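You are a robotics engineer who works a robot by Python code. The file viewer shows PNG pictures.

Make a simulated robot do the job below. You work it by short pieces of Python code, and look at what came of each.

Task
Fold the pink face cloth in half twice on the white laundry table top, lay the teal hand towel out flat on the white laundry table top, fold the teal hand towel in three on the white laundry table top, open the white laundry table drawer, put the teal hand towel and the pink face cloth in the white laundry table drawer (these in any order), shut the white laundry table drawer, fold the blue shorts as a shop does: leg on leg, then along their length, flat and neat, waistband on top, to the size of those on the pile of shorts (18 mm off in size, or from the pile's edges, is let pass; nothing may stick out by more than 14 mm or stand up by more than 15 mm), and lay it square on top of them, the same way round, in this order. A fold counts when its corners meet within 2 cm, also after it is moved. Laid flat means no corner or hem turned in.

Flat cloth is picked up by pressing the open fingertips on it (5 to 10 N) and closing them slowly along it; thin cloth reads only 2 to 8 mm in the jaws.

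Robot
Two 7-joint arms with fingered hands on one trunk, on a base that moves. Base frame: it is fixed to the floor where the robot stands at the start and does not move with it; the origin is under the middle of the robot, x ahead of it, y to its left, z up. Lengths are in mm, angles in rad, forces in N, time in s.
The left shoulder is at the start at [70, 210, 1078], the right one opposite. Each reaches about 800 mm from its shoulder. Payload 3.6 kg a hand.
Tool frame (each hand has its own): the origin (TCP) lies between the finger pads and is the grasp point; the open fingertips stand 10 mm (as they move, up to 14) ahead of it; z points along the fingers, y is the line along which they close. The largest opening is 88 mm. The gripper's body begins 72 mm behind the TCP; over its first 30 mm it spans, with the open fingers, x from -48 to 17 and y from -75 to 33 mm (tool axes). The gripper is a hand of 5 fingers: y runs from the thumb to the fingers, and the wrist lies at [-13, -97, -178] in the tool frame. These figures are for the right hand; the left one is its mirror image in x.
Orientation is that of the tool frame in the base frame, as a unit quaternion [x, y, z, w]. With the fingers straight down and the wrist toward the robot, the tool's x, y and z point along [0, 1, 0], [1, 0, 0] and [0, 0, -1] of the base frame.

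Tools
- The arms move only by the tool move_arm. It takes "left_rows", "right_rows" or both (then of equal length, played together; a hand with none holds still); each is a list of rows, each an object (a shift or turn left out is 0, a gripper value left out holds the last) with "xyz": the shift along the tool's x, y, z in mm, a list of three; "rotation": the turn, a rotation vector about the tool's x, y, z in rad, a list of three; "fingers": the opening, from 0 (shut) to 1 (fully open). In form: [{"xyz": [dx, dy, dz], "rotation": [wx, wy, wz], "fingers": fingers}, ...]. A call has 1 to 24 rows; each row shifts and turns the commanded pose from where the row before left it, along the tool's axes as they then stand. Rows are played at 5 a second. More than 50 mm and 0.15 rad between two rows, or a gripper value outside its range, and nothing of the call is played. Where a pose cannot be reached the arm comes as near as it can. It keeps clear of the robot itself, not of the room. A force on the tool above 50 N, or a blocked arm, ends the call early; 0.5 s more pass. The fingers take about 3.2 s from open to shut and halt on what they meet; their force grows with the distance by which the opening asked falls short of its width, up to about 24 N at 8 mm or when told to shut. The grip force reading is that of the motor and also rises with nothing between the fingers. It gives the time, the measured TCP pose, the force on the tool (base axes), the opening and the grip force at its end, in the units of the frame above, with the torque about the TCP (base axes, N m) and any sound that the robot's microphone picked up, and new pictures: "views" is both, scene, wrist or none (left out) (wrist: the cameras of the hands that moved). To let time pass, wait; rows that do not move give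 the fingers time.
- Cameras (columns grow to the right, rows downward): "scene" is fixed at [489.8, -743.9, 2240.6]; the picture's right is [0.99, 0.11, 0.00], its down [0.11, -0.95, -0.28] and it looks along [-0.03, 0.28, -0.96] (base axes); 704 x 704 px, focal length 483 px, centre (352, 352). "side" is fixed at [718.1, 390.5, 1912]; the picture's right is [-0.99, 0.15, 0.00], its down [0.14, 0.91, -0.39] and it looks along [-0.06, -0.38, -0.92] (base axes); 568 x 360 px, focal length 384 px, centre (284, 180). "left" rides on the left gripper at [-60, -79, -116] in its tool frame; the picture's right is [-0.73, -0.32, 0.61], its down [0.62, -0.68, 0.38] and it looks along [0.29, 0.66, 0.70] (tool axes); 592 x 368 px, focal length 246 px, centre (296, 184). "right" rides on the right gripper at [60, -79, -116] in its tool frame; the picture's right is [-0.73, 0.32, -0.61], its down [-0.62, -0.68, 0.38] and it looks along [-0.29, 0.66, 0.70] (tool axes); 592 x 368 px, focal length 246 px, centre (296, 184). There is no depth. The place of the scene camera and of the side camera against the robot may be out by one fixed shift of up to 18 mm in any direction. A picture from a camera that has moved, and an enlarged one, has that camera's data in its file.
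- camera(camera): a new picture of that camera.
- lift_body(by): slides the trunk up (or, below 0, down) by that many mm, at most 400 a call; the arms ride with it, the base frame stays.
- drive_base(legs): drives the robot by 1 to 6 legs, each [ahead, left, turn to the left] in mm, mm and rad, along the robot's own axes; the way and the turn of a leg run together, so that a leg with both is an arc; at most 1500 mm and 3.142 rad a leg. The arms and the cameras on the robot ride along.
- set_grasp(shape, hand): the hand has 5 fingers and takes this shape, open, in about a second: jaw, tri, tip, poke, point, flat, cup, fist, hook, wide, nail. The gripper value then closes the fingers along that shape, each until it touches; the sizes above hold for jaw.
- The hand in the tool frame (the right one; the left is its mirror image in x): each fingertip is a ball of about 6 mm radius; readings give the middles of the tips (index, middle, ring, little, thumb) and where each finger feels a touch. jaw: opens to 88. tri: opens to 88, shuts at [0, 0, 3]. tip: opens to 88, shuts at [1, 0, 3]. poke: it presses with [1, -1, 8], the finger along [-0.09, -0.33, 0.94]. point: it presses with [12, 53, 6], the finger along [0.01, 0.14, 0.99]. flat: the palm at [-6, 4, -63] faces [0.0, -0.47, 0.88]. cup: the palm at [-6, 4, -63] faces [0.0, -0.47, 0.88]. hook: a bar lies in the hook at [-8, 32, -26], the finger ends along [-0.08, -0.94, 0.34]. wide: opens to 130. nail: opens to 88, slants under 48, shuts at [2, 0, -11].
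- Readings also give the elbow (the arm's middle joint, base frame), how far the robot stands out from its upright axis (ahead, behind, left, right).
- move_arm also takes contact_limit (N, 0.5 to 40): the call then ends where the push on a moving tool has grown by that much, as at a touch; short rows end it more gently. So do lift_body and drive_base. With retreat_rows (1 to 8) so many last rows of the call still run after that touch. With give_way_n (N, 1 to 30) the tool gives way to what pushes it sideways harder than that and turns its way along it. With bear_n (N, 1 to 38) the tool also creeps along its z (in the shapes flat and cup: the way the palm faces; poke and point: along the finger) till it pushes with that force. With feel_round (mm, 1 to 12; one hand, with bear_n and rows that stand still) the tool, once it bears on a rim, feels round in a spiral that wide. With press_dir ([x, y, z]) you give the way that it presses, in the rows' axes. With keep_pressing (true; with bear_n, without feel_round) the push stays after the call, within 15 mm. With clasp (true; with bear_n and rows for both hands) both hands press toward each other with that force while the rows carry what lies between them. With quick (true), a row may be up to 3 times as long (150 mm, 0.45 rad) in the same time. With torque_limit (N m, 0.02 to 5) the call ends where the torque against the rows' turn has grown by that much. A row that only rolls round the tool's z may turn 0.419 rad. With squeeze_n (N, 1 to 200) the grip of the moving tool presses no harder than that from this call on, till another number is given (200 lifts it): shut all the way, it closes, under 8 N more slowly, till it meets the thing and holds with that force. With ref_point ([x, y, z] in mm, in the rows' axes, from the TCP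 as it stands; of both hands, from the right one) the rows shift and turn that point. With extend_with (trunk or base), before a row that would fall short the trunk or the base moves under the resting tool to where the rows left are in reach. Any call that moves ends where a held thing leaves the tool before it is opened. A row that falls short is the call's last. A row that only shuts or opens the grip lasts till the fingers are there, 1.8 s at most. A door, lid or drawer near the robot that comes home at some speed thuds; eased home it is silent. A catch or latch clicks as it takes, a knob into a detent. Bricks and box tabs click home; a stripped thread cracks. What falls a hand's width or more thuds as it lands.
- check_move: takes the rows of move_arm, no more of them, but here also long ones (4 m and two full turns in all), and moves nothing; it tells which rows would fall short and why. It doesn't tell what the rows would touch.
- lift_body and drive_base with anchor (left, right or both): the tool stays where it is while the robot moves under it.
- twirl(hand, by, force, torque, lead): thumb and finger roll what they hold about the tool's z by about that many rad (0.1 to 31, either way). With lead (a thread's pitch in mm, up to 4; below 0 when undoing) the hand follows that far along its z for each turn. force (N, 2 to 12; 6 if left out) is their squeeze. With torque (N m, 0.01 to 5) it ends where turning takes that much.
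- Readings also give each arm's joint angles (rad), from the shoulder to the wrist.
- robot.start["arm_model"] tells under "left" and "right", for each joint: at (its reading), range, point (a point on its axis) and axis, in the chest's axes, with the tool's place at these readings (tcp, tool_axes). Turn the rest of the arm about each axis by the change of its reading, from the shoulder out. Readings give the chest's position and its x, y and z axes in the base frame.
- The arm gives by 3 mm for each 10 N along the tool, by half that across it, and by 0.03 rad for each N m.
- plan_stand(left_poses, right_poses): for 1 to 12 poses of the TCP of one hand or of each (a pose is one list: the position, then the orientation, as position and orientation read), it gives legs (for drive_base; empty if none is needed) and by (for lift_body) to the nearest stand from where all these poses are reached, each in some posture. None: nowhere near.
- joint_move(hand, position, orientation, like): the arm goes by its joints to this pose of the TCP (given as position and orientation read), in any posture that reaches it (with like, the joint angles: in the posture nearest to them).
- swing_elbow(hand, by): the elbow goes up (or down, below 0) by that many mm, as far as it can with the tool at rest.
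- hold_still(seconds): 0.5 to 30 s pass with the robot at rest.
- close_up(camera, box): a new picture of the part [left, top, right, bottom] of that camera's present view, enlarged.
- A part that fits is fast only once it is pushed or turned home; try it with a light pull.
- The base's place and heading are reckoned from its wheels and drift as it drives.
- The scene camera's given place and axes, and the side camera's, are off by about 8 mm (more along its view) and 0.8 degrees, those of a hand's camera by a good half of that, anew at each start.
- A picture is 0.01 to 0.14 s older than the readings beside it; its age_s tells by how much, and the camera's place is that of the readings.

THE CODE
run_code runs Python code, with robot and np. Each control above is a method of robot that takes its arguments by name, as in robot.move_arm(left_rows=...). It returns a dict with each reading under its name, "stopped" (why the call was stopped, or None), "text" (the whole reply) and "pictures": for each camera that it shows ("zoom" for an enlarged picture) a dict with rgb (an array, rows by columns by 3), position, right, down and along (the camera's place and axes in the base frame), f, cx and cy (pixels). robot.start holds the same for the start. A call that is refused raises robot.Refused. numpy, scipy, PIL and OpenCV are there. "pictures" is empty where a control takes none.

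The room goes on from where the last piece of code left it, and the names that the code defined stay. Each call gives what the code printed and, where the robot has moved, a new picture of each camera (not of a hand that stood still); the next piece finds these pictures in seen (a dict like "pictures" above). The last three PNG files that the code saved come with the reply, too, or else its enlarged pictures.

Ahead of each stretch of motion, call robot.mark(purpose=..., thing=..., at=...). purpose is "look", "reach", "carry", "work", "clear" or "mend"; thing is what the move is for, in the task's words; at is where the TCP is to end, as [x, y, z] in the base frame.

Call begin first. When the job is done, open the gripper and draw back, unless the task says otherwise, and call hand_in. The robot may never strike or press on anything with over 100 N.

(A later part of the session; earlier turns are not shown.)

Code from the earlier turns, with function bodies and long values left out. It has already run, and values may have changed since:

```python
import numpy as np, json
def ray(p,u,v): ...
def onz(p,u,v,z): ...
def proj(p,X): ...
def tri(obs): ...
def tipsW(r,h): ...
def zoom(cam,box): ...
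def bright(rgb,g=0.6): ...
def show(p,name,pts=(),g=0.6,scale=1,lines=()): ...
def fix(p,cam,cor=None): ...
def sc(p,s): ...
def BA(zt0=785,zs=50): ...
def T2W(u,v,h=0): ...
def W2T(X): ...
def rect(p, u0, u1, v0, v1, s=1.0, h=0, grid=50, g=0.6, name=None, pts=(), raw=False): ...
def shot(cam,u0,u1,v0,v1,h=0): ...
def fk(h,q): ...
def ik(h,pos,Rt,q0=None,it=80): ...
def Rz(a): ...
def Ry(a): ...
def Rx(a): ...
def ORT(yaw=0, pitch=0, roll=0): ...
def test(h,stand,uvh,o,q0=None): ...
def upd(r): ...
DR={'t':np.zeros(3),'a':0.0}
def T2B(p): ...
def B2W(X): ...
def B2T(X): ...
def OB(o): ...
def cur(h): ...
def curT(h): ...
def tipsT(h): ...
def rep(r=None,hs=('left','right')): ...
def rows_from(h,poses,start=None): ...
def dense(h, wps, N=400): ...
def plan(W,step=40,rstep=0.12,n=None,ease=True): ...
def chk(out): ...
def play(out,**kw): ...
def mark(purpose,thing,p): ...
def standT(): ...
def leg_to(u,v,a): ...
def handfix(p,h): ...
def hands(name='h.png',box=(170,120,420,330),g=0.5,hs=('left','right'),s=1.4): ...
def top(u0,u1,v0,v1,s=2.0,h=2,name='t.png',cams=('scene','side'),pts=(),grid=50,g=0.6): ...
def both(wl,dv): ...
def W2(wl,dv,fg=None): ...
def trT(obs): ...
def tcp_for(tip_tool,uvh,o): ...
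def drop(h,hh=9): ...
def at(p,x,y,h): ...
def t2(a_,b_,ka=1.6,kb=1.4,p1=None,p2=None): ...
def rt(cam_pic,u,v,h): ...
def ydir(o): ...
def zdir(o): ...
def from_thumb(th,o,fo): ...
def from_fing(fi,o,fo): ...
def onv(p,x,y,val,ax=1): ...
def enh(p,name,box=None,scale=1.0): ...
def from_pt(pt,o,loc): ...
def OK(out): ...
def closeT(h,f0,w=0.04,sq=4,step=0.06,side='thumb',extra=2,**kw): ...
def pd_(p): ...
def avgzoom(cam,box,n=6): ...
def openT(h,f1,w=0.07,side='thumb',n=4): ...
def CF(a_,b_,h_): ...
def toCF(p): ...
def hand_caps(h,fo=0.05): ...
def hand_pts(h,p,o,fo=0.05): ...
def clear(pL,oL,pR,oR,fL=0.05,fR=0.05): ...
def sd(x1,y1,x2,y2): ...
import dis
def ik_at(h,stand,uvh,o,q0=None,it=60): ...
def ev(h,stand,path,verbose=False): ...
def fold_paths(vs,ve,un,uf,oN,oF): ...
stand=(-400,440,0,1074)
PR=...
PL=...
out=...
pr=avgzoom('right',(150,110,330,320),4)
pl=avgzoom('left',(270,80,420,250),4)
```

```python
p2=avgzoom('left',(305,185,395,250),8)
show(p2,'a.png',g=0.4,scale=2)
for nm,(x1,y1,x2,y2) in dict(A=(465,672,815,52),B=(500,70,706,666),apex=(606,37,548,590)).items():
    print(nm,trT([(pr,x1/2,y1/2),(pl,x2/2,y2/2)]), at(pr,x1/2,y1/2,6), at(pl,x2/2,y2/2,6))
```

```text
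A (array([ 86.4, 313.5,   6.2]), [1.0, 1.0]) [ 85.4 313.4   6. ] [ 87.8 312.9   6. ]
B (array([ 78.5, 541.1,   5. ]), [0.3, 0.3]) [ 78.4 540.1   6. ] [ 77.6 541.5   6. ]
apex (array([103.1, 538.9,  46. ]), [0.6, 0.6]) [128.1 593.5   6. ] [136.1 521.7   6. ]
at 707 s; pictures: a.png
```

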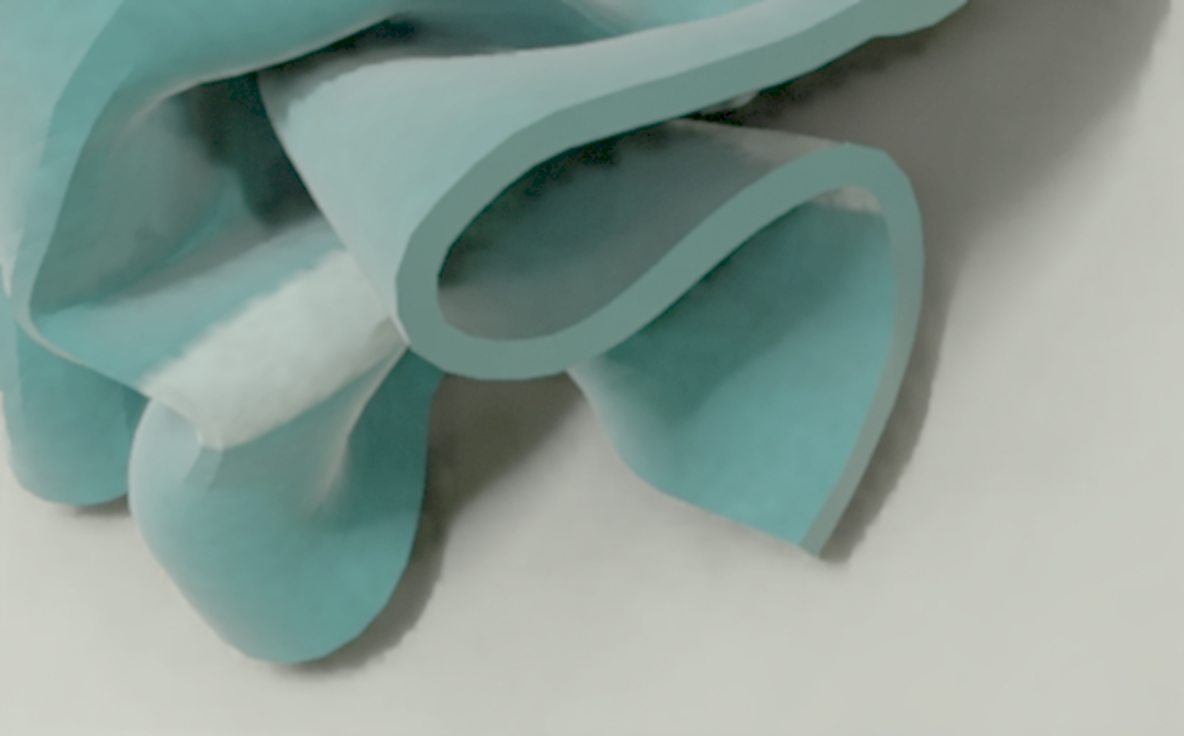

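```python
print(DR); dis.dis(T2B); dis.dis(OB)
```

```text
{'t': array([0., 0., 0.]), 'a': 0.0}
 17           RESUME                   0

 18           LOAD_GLOBAL              1 (T2W + NULL)
              LOAD_FAST                0 (p)
              CALL_FUNCTION_EX         0
              STORE_FAST               1 (X)
              LOAD_GLOBAL              1 (T2W + NULL)
              LOAD_CONST               1 (150)
              LOAD_CONST               2 (300)
              LOAD_CONST               3 (0)
              CALL                     3
              STORE_FAST               2 (c)

 19           LOAD_GLOBAL              3 (Rz + NULL)
              LOAD_GLOBAL              4 (DR)
              LOAD_CONST               4 ('a')
              BINARY_SUBSCR
              CALL                     1
              LOAD_FAST_LOAD_FAST     18 (X, c)
              BINARY_OP               10 (-)
              BINARY_OP                4 (@)
              LOAD_FAST                2 (c)
              BINARY_OP                0 (+)
              LOAD_GLOBAL              4 (DR)
              LOAD_CONST               5 ('t')
              BINARY_SUBSCR
              BINARY_OP                0 (+)
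              RETURN_VALUE
 24           RESUME                   0
              LOAD_GLOBAL              1 (Rz + NULL)
              LOAD_GLOBAL              2 (TH)
              LOAD_GLOBAL              4 (DR)
              LOAD_CONST               1 ('a')
              BINARY_SUBSCR
              BINARY_OP                0 (+)
              CALL                     1
              LOAD_GLOBAL              7 (isinstance + NULL)
              LOAD_FAST                0 (o)
              LOAD_GLOBAL              8 (np)
              LOAD_ATTR               10 (ndarray)
              CALL                     2
              TO_BOOL
              POP_JUMP_IF_TRUE        10 (to L1)
              LOAD_GLOBAL             13 (ORT + NULL)
              LOAD_FAST                0 (o)
              CALL_FUNCTION_EX         0
              BINARY_OP                4 (@)
              RETURN_VALUE
      L1:     LOAD_FAST                0 (o)
              BINARY_OP                4 (@)
              RETURN_VALUE
at 707 s; pictures: none, as the robot has not moved
```

```python
def setdrift(true,meas,rot=True):
    Xw=np.array([T2W(p[0],p[1],0) for p in true]); Xb=np.array([T2B((p[0],p[1],0)) for p in meas]); cc=T2W(150,300,0)
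    a_=DR['a']
    if rot and len(true)>1:
        A_=Xw-Xw.mean(0); B_=Xb-Xb.mean(0)
        a_=np.arctan2((A_[:,0]*B_[:,1]-A_[:,1]*B_[:,0]).sum(),(A_[:,:2]*B_[:,:2]).sum())
    t_=Xb.mean(0)-(Rz(a_)@(Xw.mean(0)-cc)+cc); t_[2]=0
    DR['a']=float(a_); DR['t']=t_; print('drift',DR)
setdrift([(83.6,309.6),(77.6,539.1),(101.2,536.1)],[(86.2,313.4),(78.5,541.1),(103.1,538.9)],rot=False)
pr=avgzoom('right',(150,110,330,320),4); pl=avgzoom('left',(270,80,420,250),4)
for nm,(x1,y1,x2,y2) in dict(A=(465,672,815,52),B=(500,70,706,666),apex=(606,37,548,590)).items():
    print(nm,trT([(pr,x1/2,y1/2),(pl,x2/2,y2/2)]), at(pr,x1/2,y1/2,6), at(pl,x2/2,y2/2,6))
print(curT('right'))
dis.dis(closeT)
```

```text
drift {'t': array([0.551, 3.34 , 0.   ]), 'a': 0.0}
A (array([ 84.6, 310.7,   6.2]), [1.0, 1.0]) [ 83.6 310.5   6. ] [ 86. 310.   6.]
B (array([ 76.7, 538.3,   5. ]), [0.3, 0.3]) [ 76.6 537.3   6. ] [ 75.8 538.6   6. ]
apex (array([101.3, 536. ,  46. ]), [0.6, 0.6]) [126.3 590.6   6. ] [134.3 518.9   6. ]
(array([ 66.656, 322.333, 149.3  ]), array([64.709,  9.756, -0.014]))
  6           RESUME                   0

  7           LOAD_GLOBAL              1 (list + NULL)
              LOAD_GLOBAL              2 (np)
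              LOAD_ATTR                5 (arange + NULL|self)
              LOAD_FAST_LOAD_FAST     20 (f0, step)
              BINARY_OP               10 (-)
              LOAD_CONST               1 (0)
              LOAD_FAST                4 (step)
              UNARY_NEGATIVE
              CALL                     3
              CALL                     1
              LOAD_CONST               2 (0.0)
              BUILD_LIST               1
              LOAD_CONST               3 (1)
              LOAD_FAST                6 (extra)
              BINARY_OP                0 (+)
              BINARY_OP                5 (*)
              BINARY_OP                0 (+)
              STORE_FAST               8 (fs)
              BUILD_LIST               0
              STORE_FAST_LOAD_FAST   145 (rows, f0)
              STORE_FAST              10 (fp)

  8           LOAD_FAST                8 (fs)
              GET_ITER
      L1:     FOR_ITER                80 (to L2)
              STORE_FAST              11 (ff)

  9           LOAD_CONST               4 (44)
              LOAD_GLOBAL              7 (max + NULL)
              LOAD_FAST_LOAD_FAST    162 (fp, w)
              CALL                     2
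              LOAD_GLOBAL              7 (max + NULL)
              LOAD_FAST_LOAD_FAST    178 (ff, w)
              CALL                     2
              BINARY_OP               10 (-)
              BINARY_OP                5 (*)
              STORE_FAST_LOAD_FAST   203 (d, ff)
              STORE_FAST              10 (fp)

 10           LOAD_FAST                9 (rows)
              LOAD_ATTR                9 (append + NULL|self)
              LOAD_CONST               1 (0)
              LOAD_FAST               12 (d)
              UNARY_NEGATIVE
              LOAD_FAST               12 (d)
              LOAD_CONST               1 (0)
              LOAD_CONST               5 (('thumb', 'finger', 'mid'))
              BUILD_CONST_KEY_MAP      3
              LOAD_FAST                5 (side)
              BINARY_SUBSCR
              LOAD_CONST               1 (0)
              BUILD_LIST               3
              LOAD_GLOBAL             11 (float + NULL)
              LOAD_GLOBAL              7 (max + NULL)
              LOAD_FAST               11 (ff)
              LOAD_CONST               1 (0)
              CALL                     2
              CALL                     1
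              LOAD_CONST               6 (('xyz', 'fingers'))
              BUILD_CONST_KEY_MAP      2
              CALL                     1
              POP_TOP
              JUMP_BACKWARD           82 (to L1)

  8   L2:     END_FOR
              POP_TOP

 11           LOAD_GLOBAL             13 (upd + NULL)
              LOAD_GLOBAL             14 (robot)
              LOAD_ATTR               16 (move_arm)
              PUSH_NULL
              LOAD_CONST               9 (())
              BUILD_MAP                0
              LOAD_FAST                0 (h)
              LOAD_CONST               7 ('_rows')
              BINARY_OP                0 (+)
              LOAD_FAST                9 (rows)
              BUILD_MAP                1
              DICT_MERGE               1
              LOAD_CONST               8 ('squeeze_n')
              LOAD_FAST                3 (sq)
              BUILD_MAP                1
              DICT_MERGE               1
              LOAD_FAST                7 (kw)
              DICT_MERGE               1
              CALL_FUNCTION_EX         1
              CALL                     1
              RETURN_VALUE
at 707 s; pictures: 1635_zoom.png, 1636_zoom.png, 1637_zoom.png
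```

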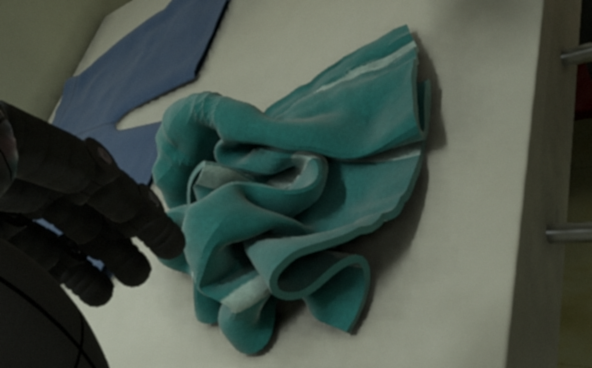

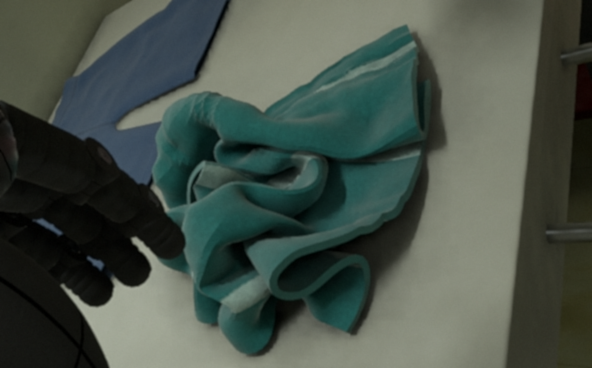

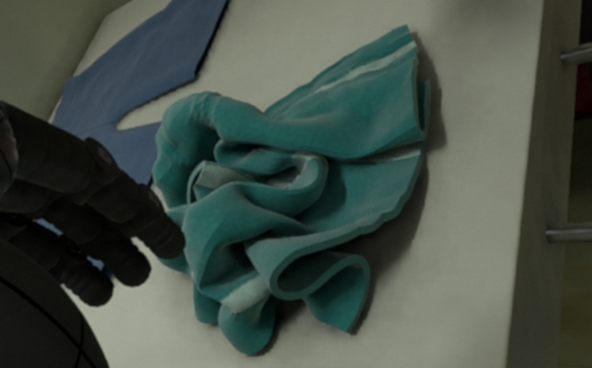

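```python
print(trT([(pr,443/2,590/2),(pl,826/2,83/2)]), trT([(pr,438/2,545/2),(pl,833/2,96/2)]))
p2=avgzoom('left',(375,85,415,150),6); p3=avgzoom('right',(175,215,260,315),6)
show(p2,'a.png',g=0.5,scale=2); show(p3,'b.png',g=0.5,scale=2)
```

```text
(array([ 76.1, 330.9,   8.1]), [1.4, 1.4]) (array([ 71.4, 341.6,  11.1]), [0.8, 0.8])
at 707 s; pictures: a.png, b.png
```

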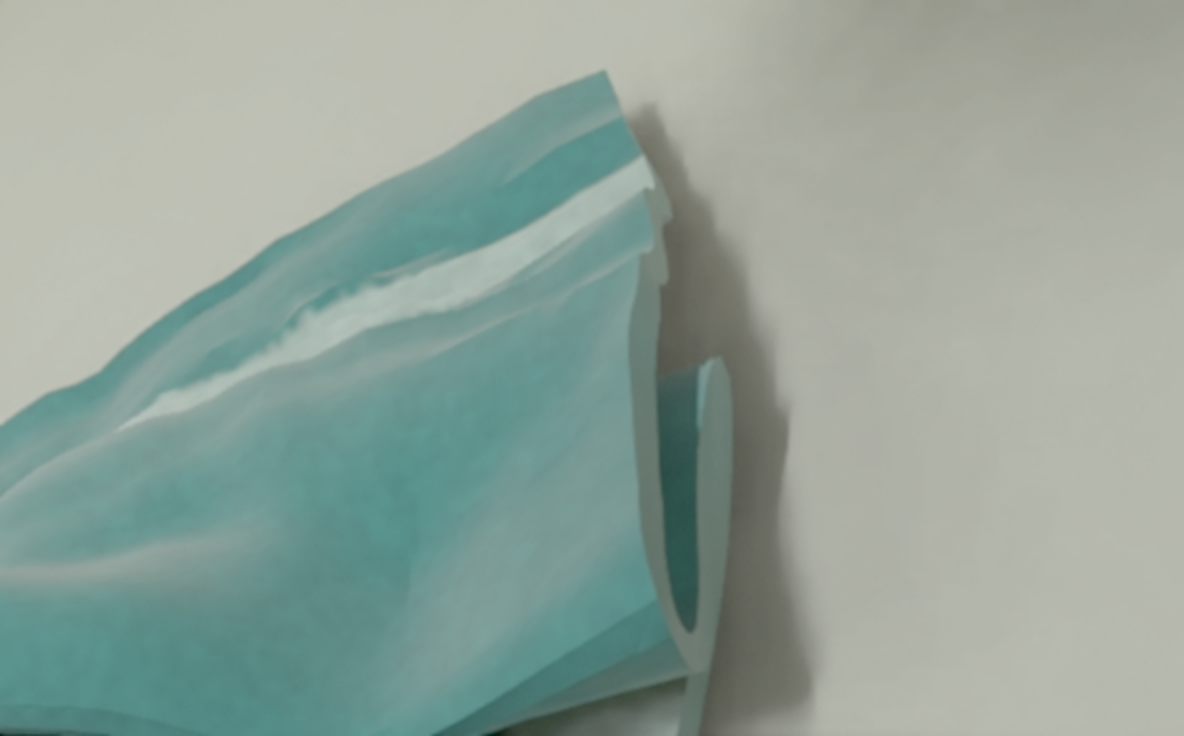

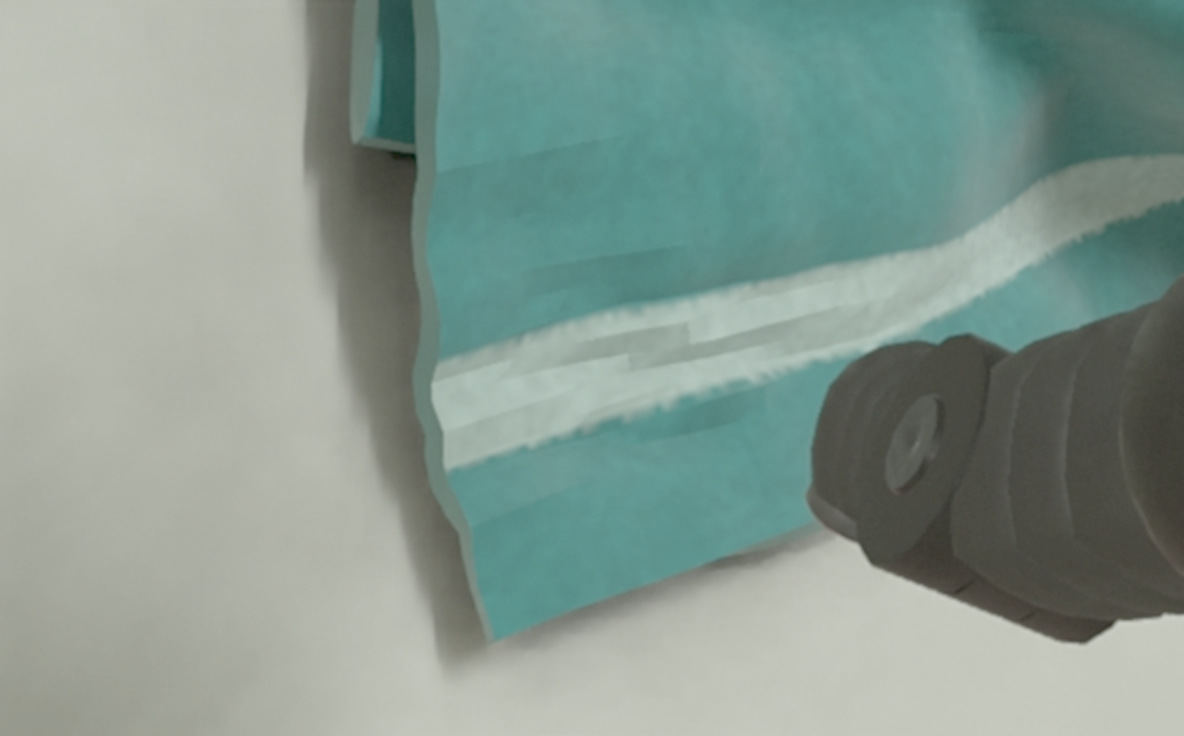

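```python
A_=np.array([84.3,310.5]); yw=62; d_=np.array([np.cos(np.radians(yw)),np.sin(np.radians(yw))])
pc=A_+4.5*d_
mark('reach','teal hand towel',(pc[0],pc[1],13))
out=plan({'right':[((pc[0]-2,pc[1],60),(yw,5),0.45),((pc[0],pc[1],15),(yw,4),0.45)]},step=30)
if OK(out):
    r=play(out); rep(r,('right',))
    r=robot.move_arm(right_rows=[{}]*5,bear_n=4,press_dir=pd_(4)); upd(r); rep(r,('right',))
print(tipsT('right'), r.get('right_touch'))
hands(hs=('right',),box=(170,140,400,330),s=2)
```

```text
7 rows: every row is in reach
right fingertips at the last pose, as now bent (base frame): [[625.0, 45.0, 794.0], [639.0, 43.0, 794.0], [653.0, 43.0, 797.0], [666.0, 42.0, 808.0], [625.0, -16.0, 791.0]]
right T [ 86.5 313.5  15.3] o [62.2  4.1 -0. ] F [-0.6, -0.7, -0.2] w 39.3 g 0.0 q [ 0.75  0.86 -0.87  1.93  1.29 -1.06 -0.28]
t 710.0 chest z 1072.3
right T [ 86.5 313.7  11.9] o [62.2  4.  -0.1] F [0.1, -1.1, 6.1] w 39.6 g 0.0 q [ 0.74  0.86 -0.87  1.93  1.28 -1.05 -0.28]
t 711.6 chest z 1072.4
[[ 93.956 339.273  11.124]
 [106.178 332.648  10.524]
 [119.191 325.601  12.832]
 [130.812 321.29   24.184]
 [ 75.035 291.179   7.42 ]] [None, None, None, None, [3.7, -28.9, 9.6]]
at 712 s; pictures: scene, right, side, h.png
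```

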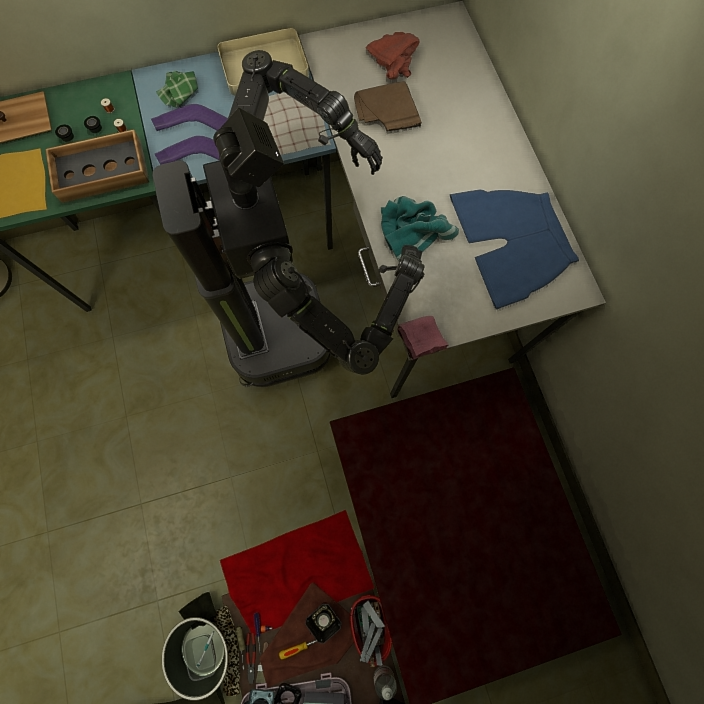

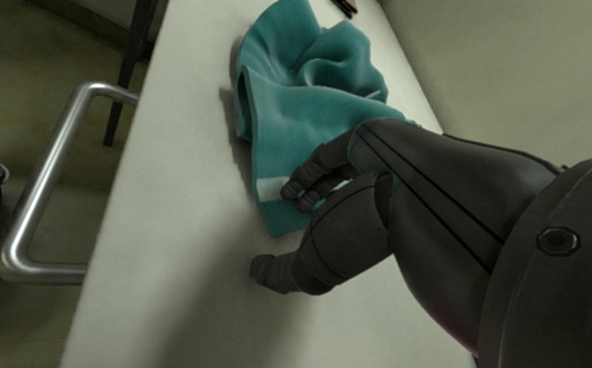

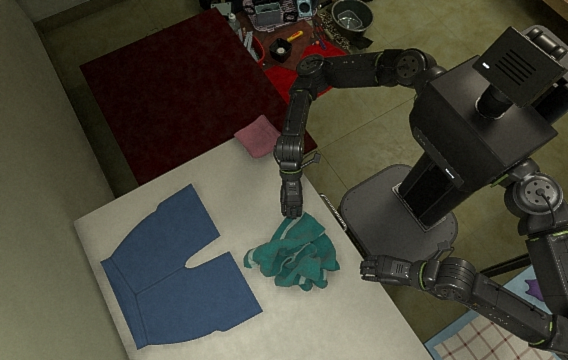

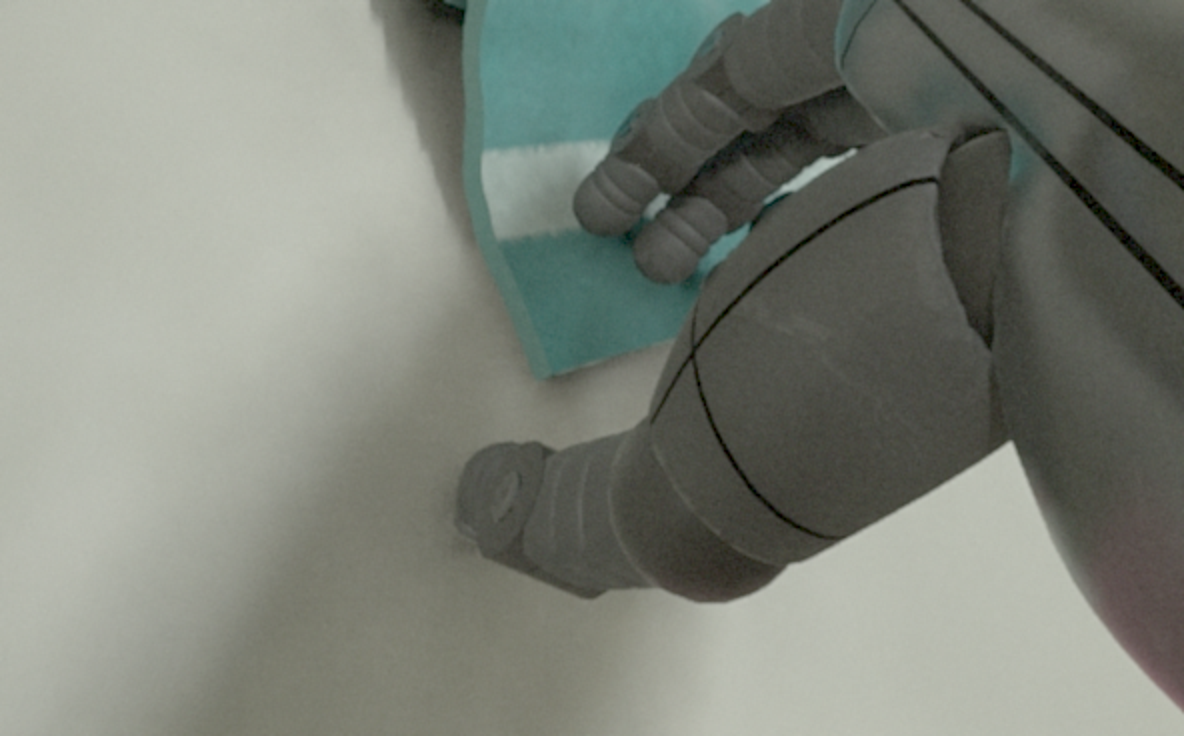

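```python
mark('work','teal hand towel',(95,330,11))
p,o=curT('right')
out=plan({'right':[((p[0],p[1],p[2]-0.5),(62,1.5),None)]},n=1)
r=play(out); rep(r,('right',))
r=closeT('right',0.45,w=0.06,sq=6,step=0.06,side='finger',extra=3,bear_n=3,press_dir=pd_(1.5)); rep(r,('right',)); print(r['stopped'],tipsT('right'),r.get('right_touch'))
hands(hs=('right',),box=(200,150,380,290),s=2)
```

```text
right T [ 86.9 313.7  11.5] o [61.6  2.  -0. ] F [-1.0, 0.2, 5.1] w 40.2 g 0.0 q [ 0.77  0.84 -0.89  1.92  1.26 -1.09 -0.25]
t 712.4 chest z 1072.3
right T [ 94.7 328.2  13.2] o [61.6  1.5 -0.2] F [-0.1, -1.0, 3.3] w 0.0 g 5.5 q [ 0.8   0.79 -0.91  1.89  1.23 -1.12 -0.22]
t 715.8 chest z 1072.4
None [[ 89.326 331.262   9.384]
 [101.647 323.353   9.495]
 [114.681 316.356  11.837]
 [126.591 311.96   23.623]
 [ 96.079 325.885  10.168]] None
at 716 s; pictures: scene, right, side, h.png
```

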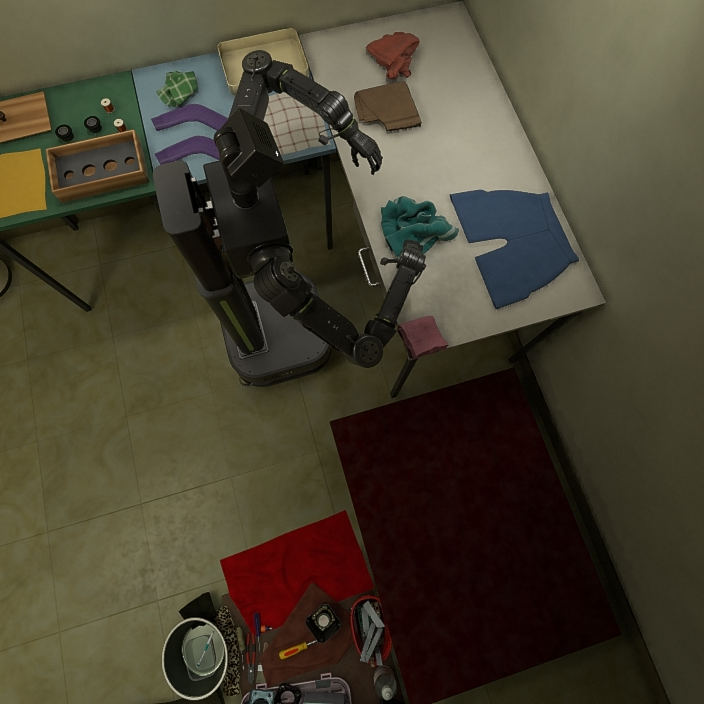

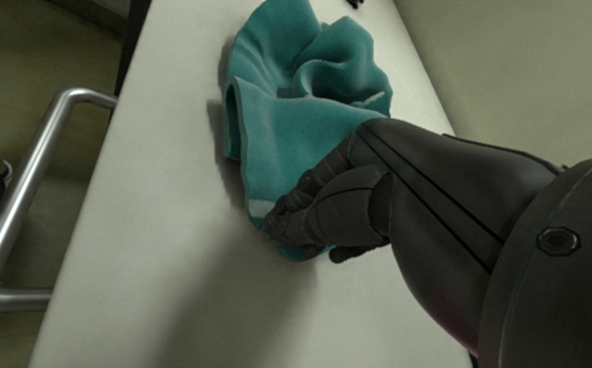

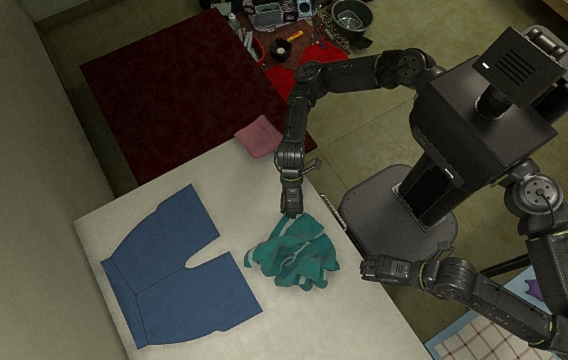

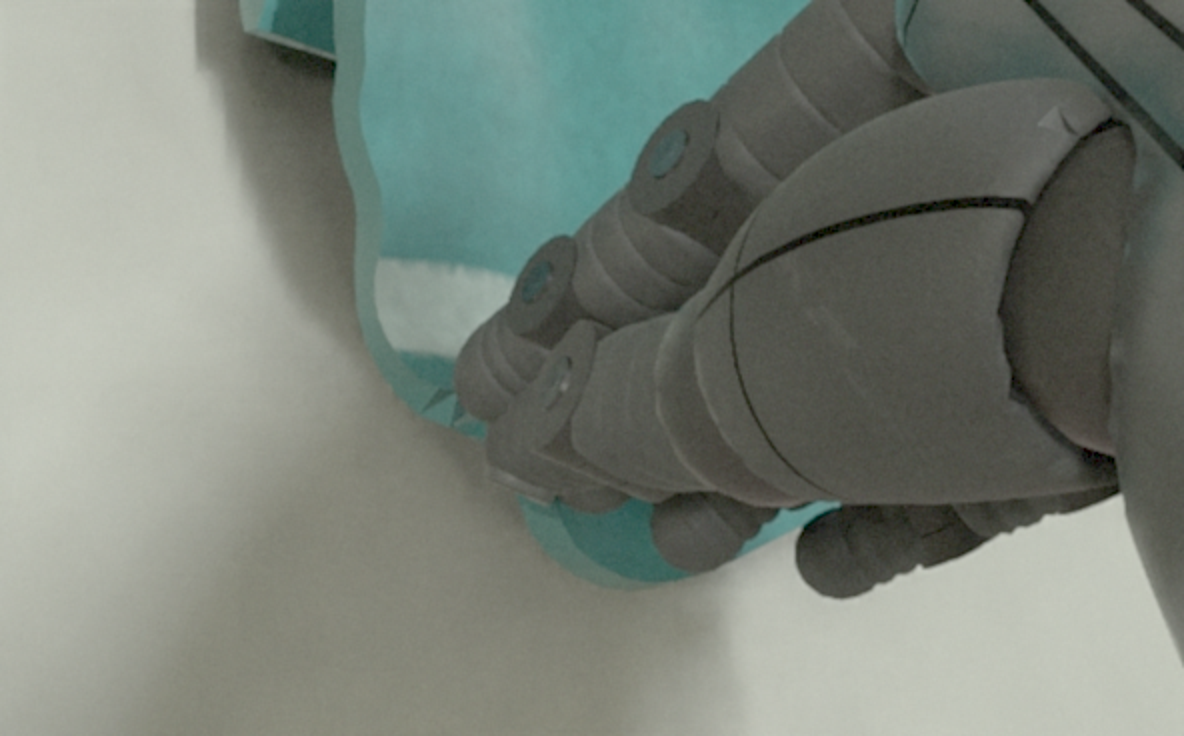

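```python
p2=avgzoom('left',(365,70,425,130),6); p3=avgzoom('right',(240,190,330,275),6); p4=avgzoom('side',(270,190,320,235),8)
show(p2,'a.png',g=0.45,scale=2); show(p3,'b.png',g=0.45,scale=2); show(p4,'c.png',g=0.5,scale=2)
print(r['text'])
```

```text
time: 715.8
left_position: [468.9, 252.3, 940.0]
left_orientation: [0.846, 0.525, 0.048, 0.076]
left_force: [-0.2, 0.7, 0.8]
left_mean force: [-0.39, 0.5, 0.93]
left_ft_torque: [-0.02, 0.07, -0.05]
left_gripper_width: 46.5
left_grasp_force: 0.0
left_shape: jaw
left_fingertips: [[-4.6, 30.0, 3.8], [10.2, 30.7, 4.5], [22.4, 29.5, -0.3], [36.0, 32.4, -10.3], [-0.1, -30.6, 3.1]]
left_joint angles: [1.236, 1.248, -1.1, 2.332, 1.412, -0.948, 0.248]
left_elbow: [116.0, 472.0, 1045.0]
right_position: [629.7, 30.7, 793.2]
right_orientation: [0.049, 0.999, 0.013, 0.002]
right_force: [-0.1, -1.0, 3.3]
right_mean force: [-0.63, -0.92, 3.18]
right_ft_torque: [0.05, -0.08, -0.02]
right_gripper_width: 0.0
right_grasp_force: 5.5
right_shape: jaw
right_fingertips: [[6.2, 0.0, 3.8], [-8.4, -1.1, 3.7], [-23.2, -1.0, 1.4], [-35.8, 1.1, -10.3], [-2.3, -1.5, 3.0]]
right_joint angles: [0.798, 0.791, -0.906, 1.89, 1.232, -1.117, -0.225]
right_elbow: [520.0, -340.0, 923.0]
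right joints allow a turn about the tool's z of: [3.142, -1.745]
trunk travel left (down, up): [-608.0, 332.0]
robot x, y, heading: [130.5, -57.1, 0.398]
stands out: [550.0, 270.0, 560.0, 490.0]
chest position: [133.1, -54.5, 1072.4]
chest axes: [[0.9223, 0.3865, -0.0019], [-0.3865, 0.9223, -0.0003], [0.0016, 0.001, 1.0]]
stops so far: 1
at 716 s; pictures: a.png, b.png, c.png
```

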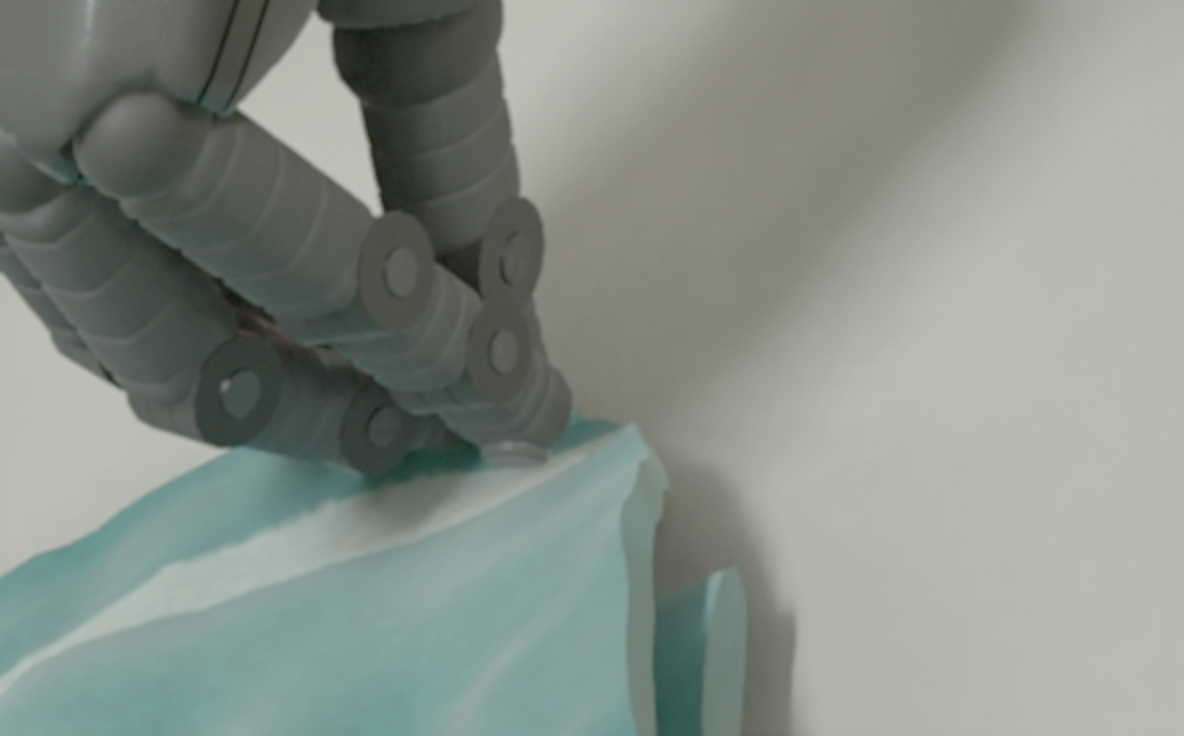

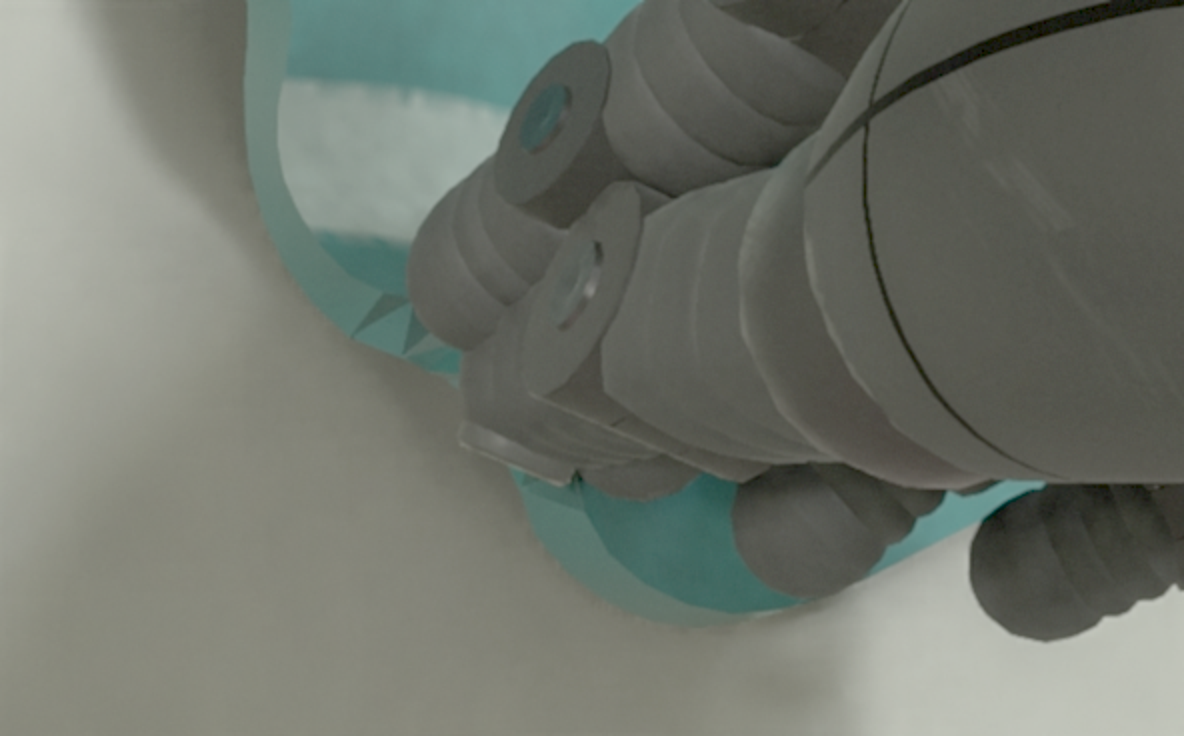

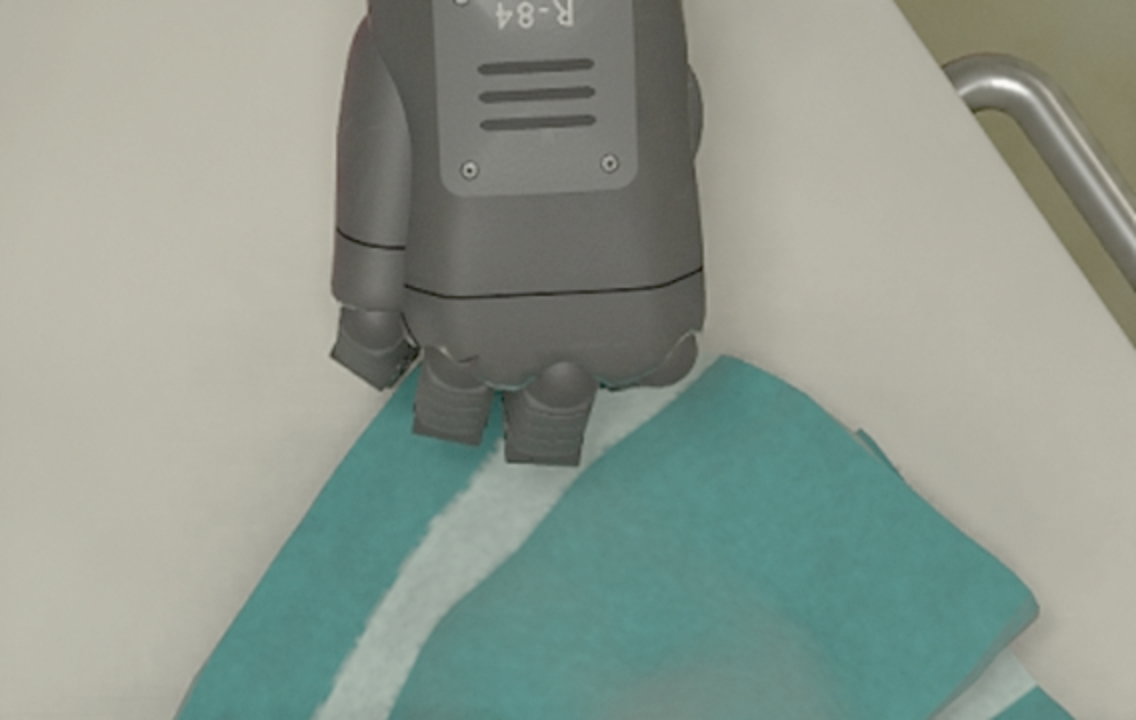

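```python
mark('mend','teal hand towel',(88,316,13))
rows=[]; fp=0.0
for ff in [0.06,0.12,0.18,0.24,0.30,0.34,0.34]:
    rows.append({'xyz':[0,-44*(ff-fp),0],'fingers':ff}); fp=ff
r=robot.move_arm(right_rows=rows,bear_n=3,press_dir=pd_(1.5)); upd(r); rep(r,('right',)); print(r['stopped'],tipsT('right'))
hands(hs=('right',),box=(200,150,380,290),s=2)
```

```text
right T [ 87.6 315.7  12.7] o [61.6  1.6 -0. ] F [0.0, 0.2, 2.3] w 33.0 g 0.1 q [ 0.77  0.84 -0.89  1.92  1.25 -1.1  -0.24]
t 717.9 chest z 1072.4
None [[ 95.491 339.309   9.183]
 [106.873 333.028   9.789]
 [118.563 323.323  12.715]
 [130.003 318.846  23.469]
 [ 76.66  296.036   9.367]]
at 718 s; pictures: scene, right, side, h.png
```

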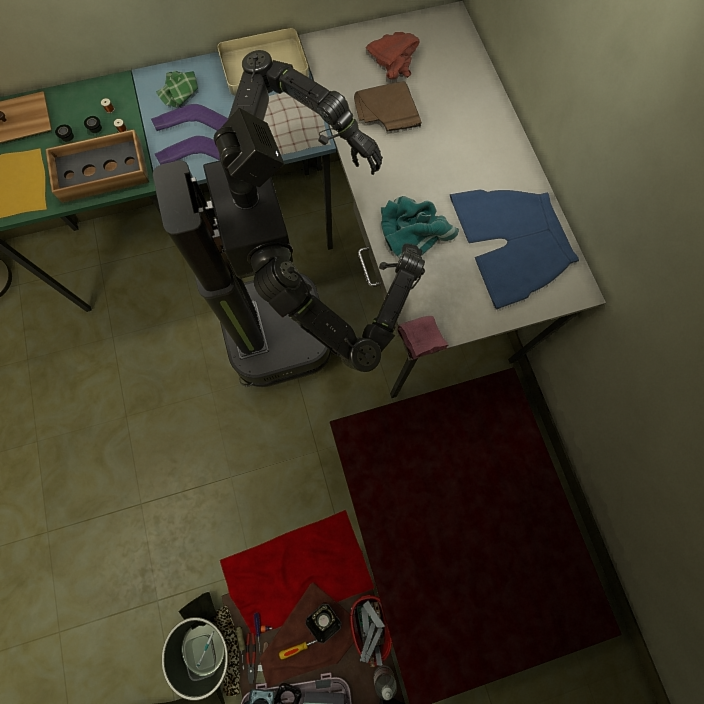

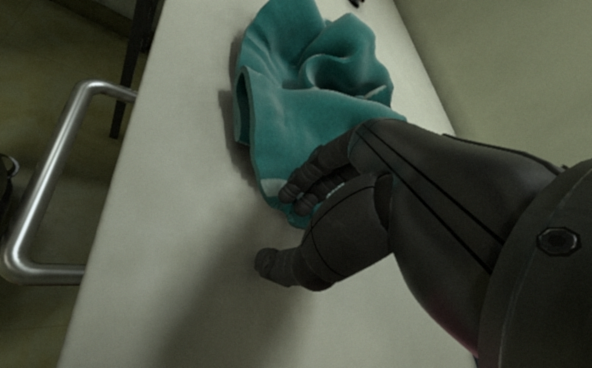

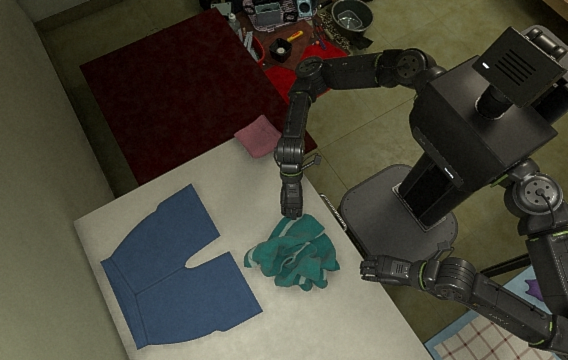

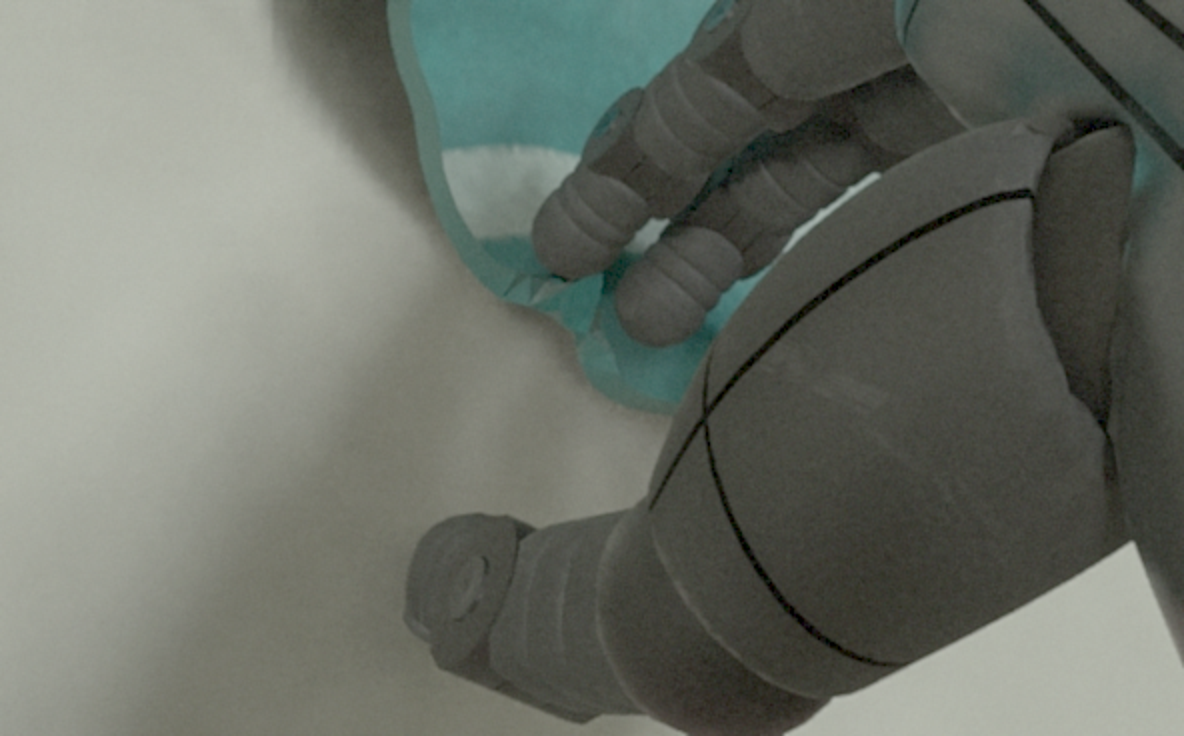

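```python
p,o=curT('right')
out=plan({'right':[((p[0],p[1],p[2]+10),(62,3),None),((p[0]-6,p[1]-4,p[2]+28),(62,8),None)]},step=10)
if OK(out): r=play(out); rep(r,('right',))
p3=avgzoom('right',(220,190,330,285),6); p2=avgzoom('left',(365,75,425,135),6); p4=avgzoom('scene',(385,235,430,280),6)
show(p3,'a.png',g=0.45,scale=2); show(p2,'b.png',g=0.45,scale=2)
```

```text
5 rows: every row is in reach
right fingertips at the last pose, as now bent (base frame): [[621.0, 33.0, 820.0], [635.0, 32.0, 820.0], [649.0, 29.0, 821.0], [662.0, 28.0, 832.0], [622.0, -11.0, 814.0]]
right T [ 82.  310.8  40.1] o [62.2  7.9  0. ] F [-0.3, -0.3, 0.1] w 30.0 g 0.1 q [ 0.73  0.91 -0.82  1.99  1.34 -1.02 -0.28]
t 719.7 chest z 1072.3
at 720 s; pictures: scene, right, side, a.png, b.png
```

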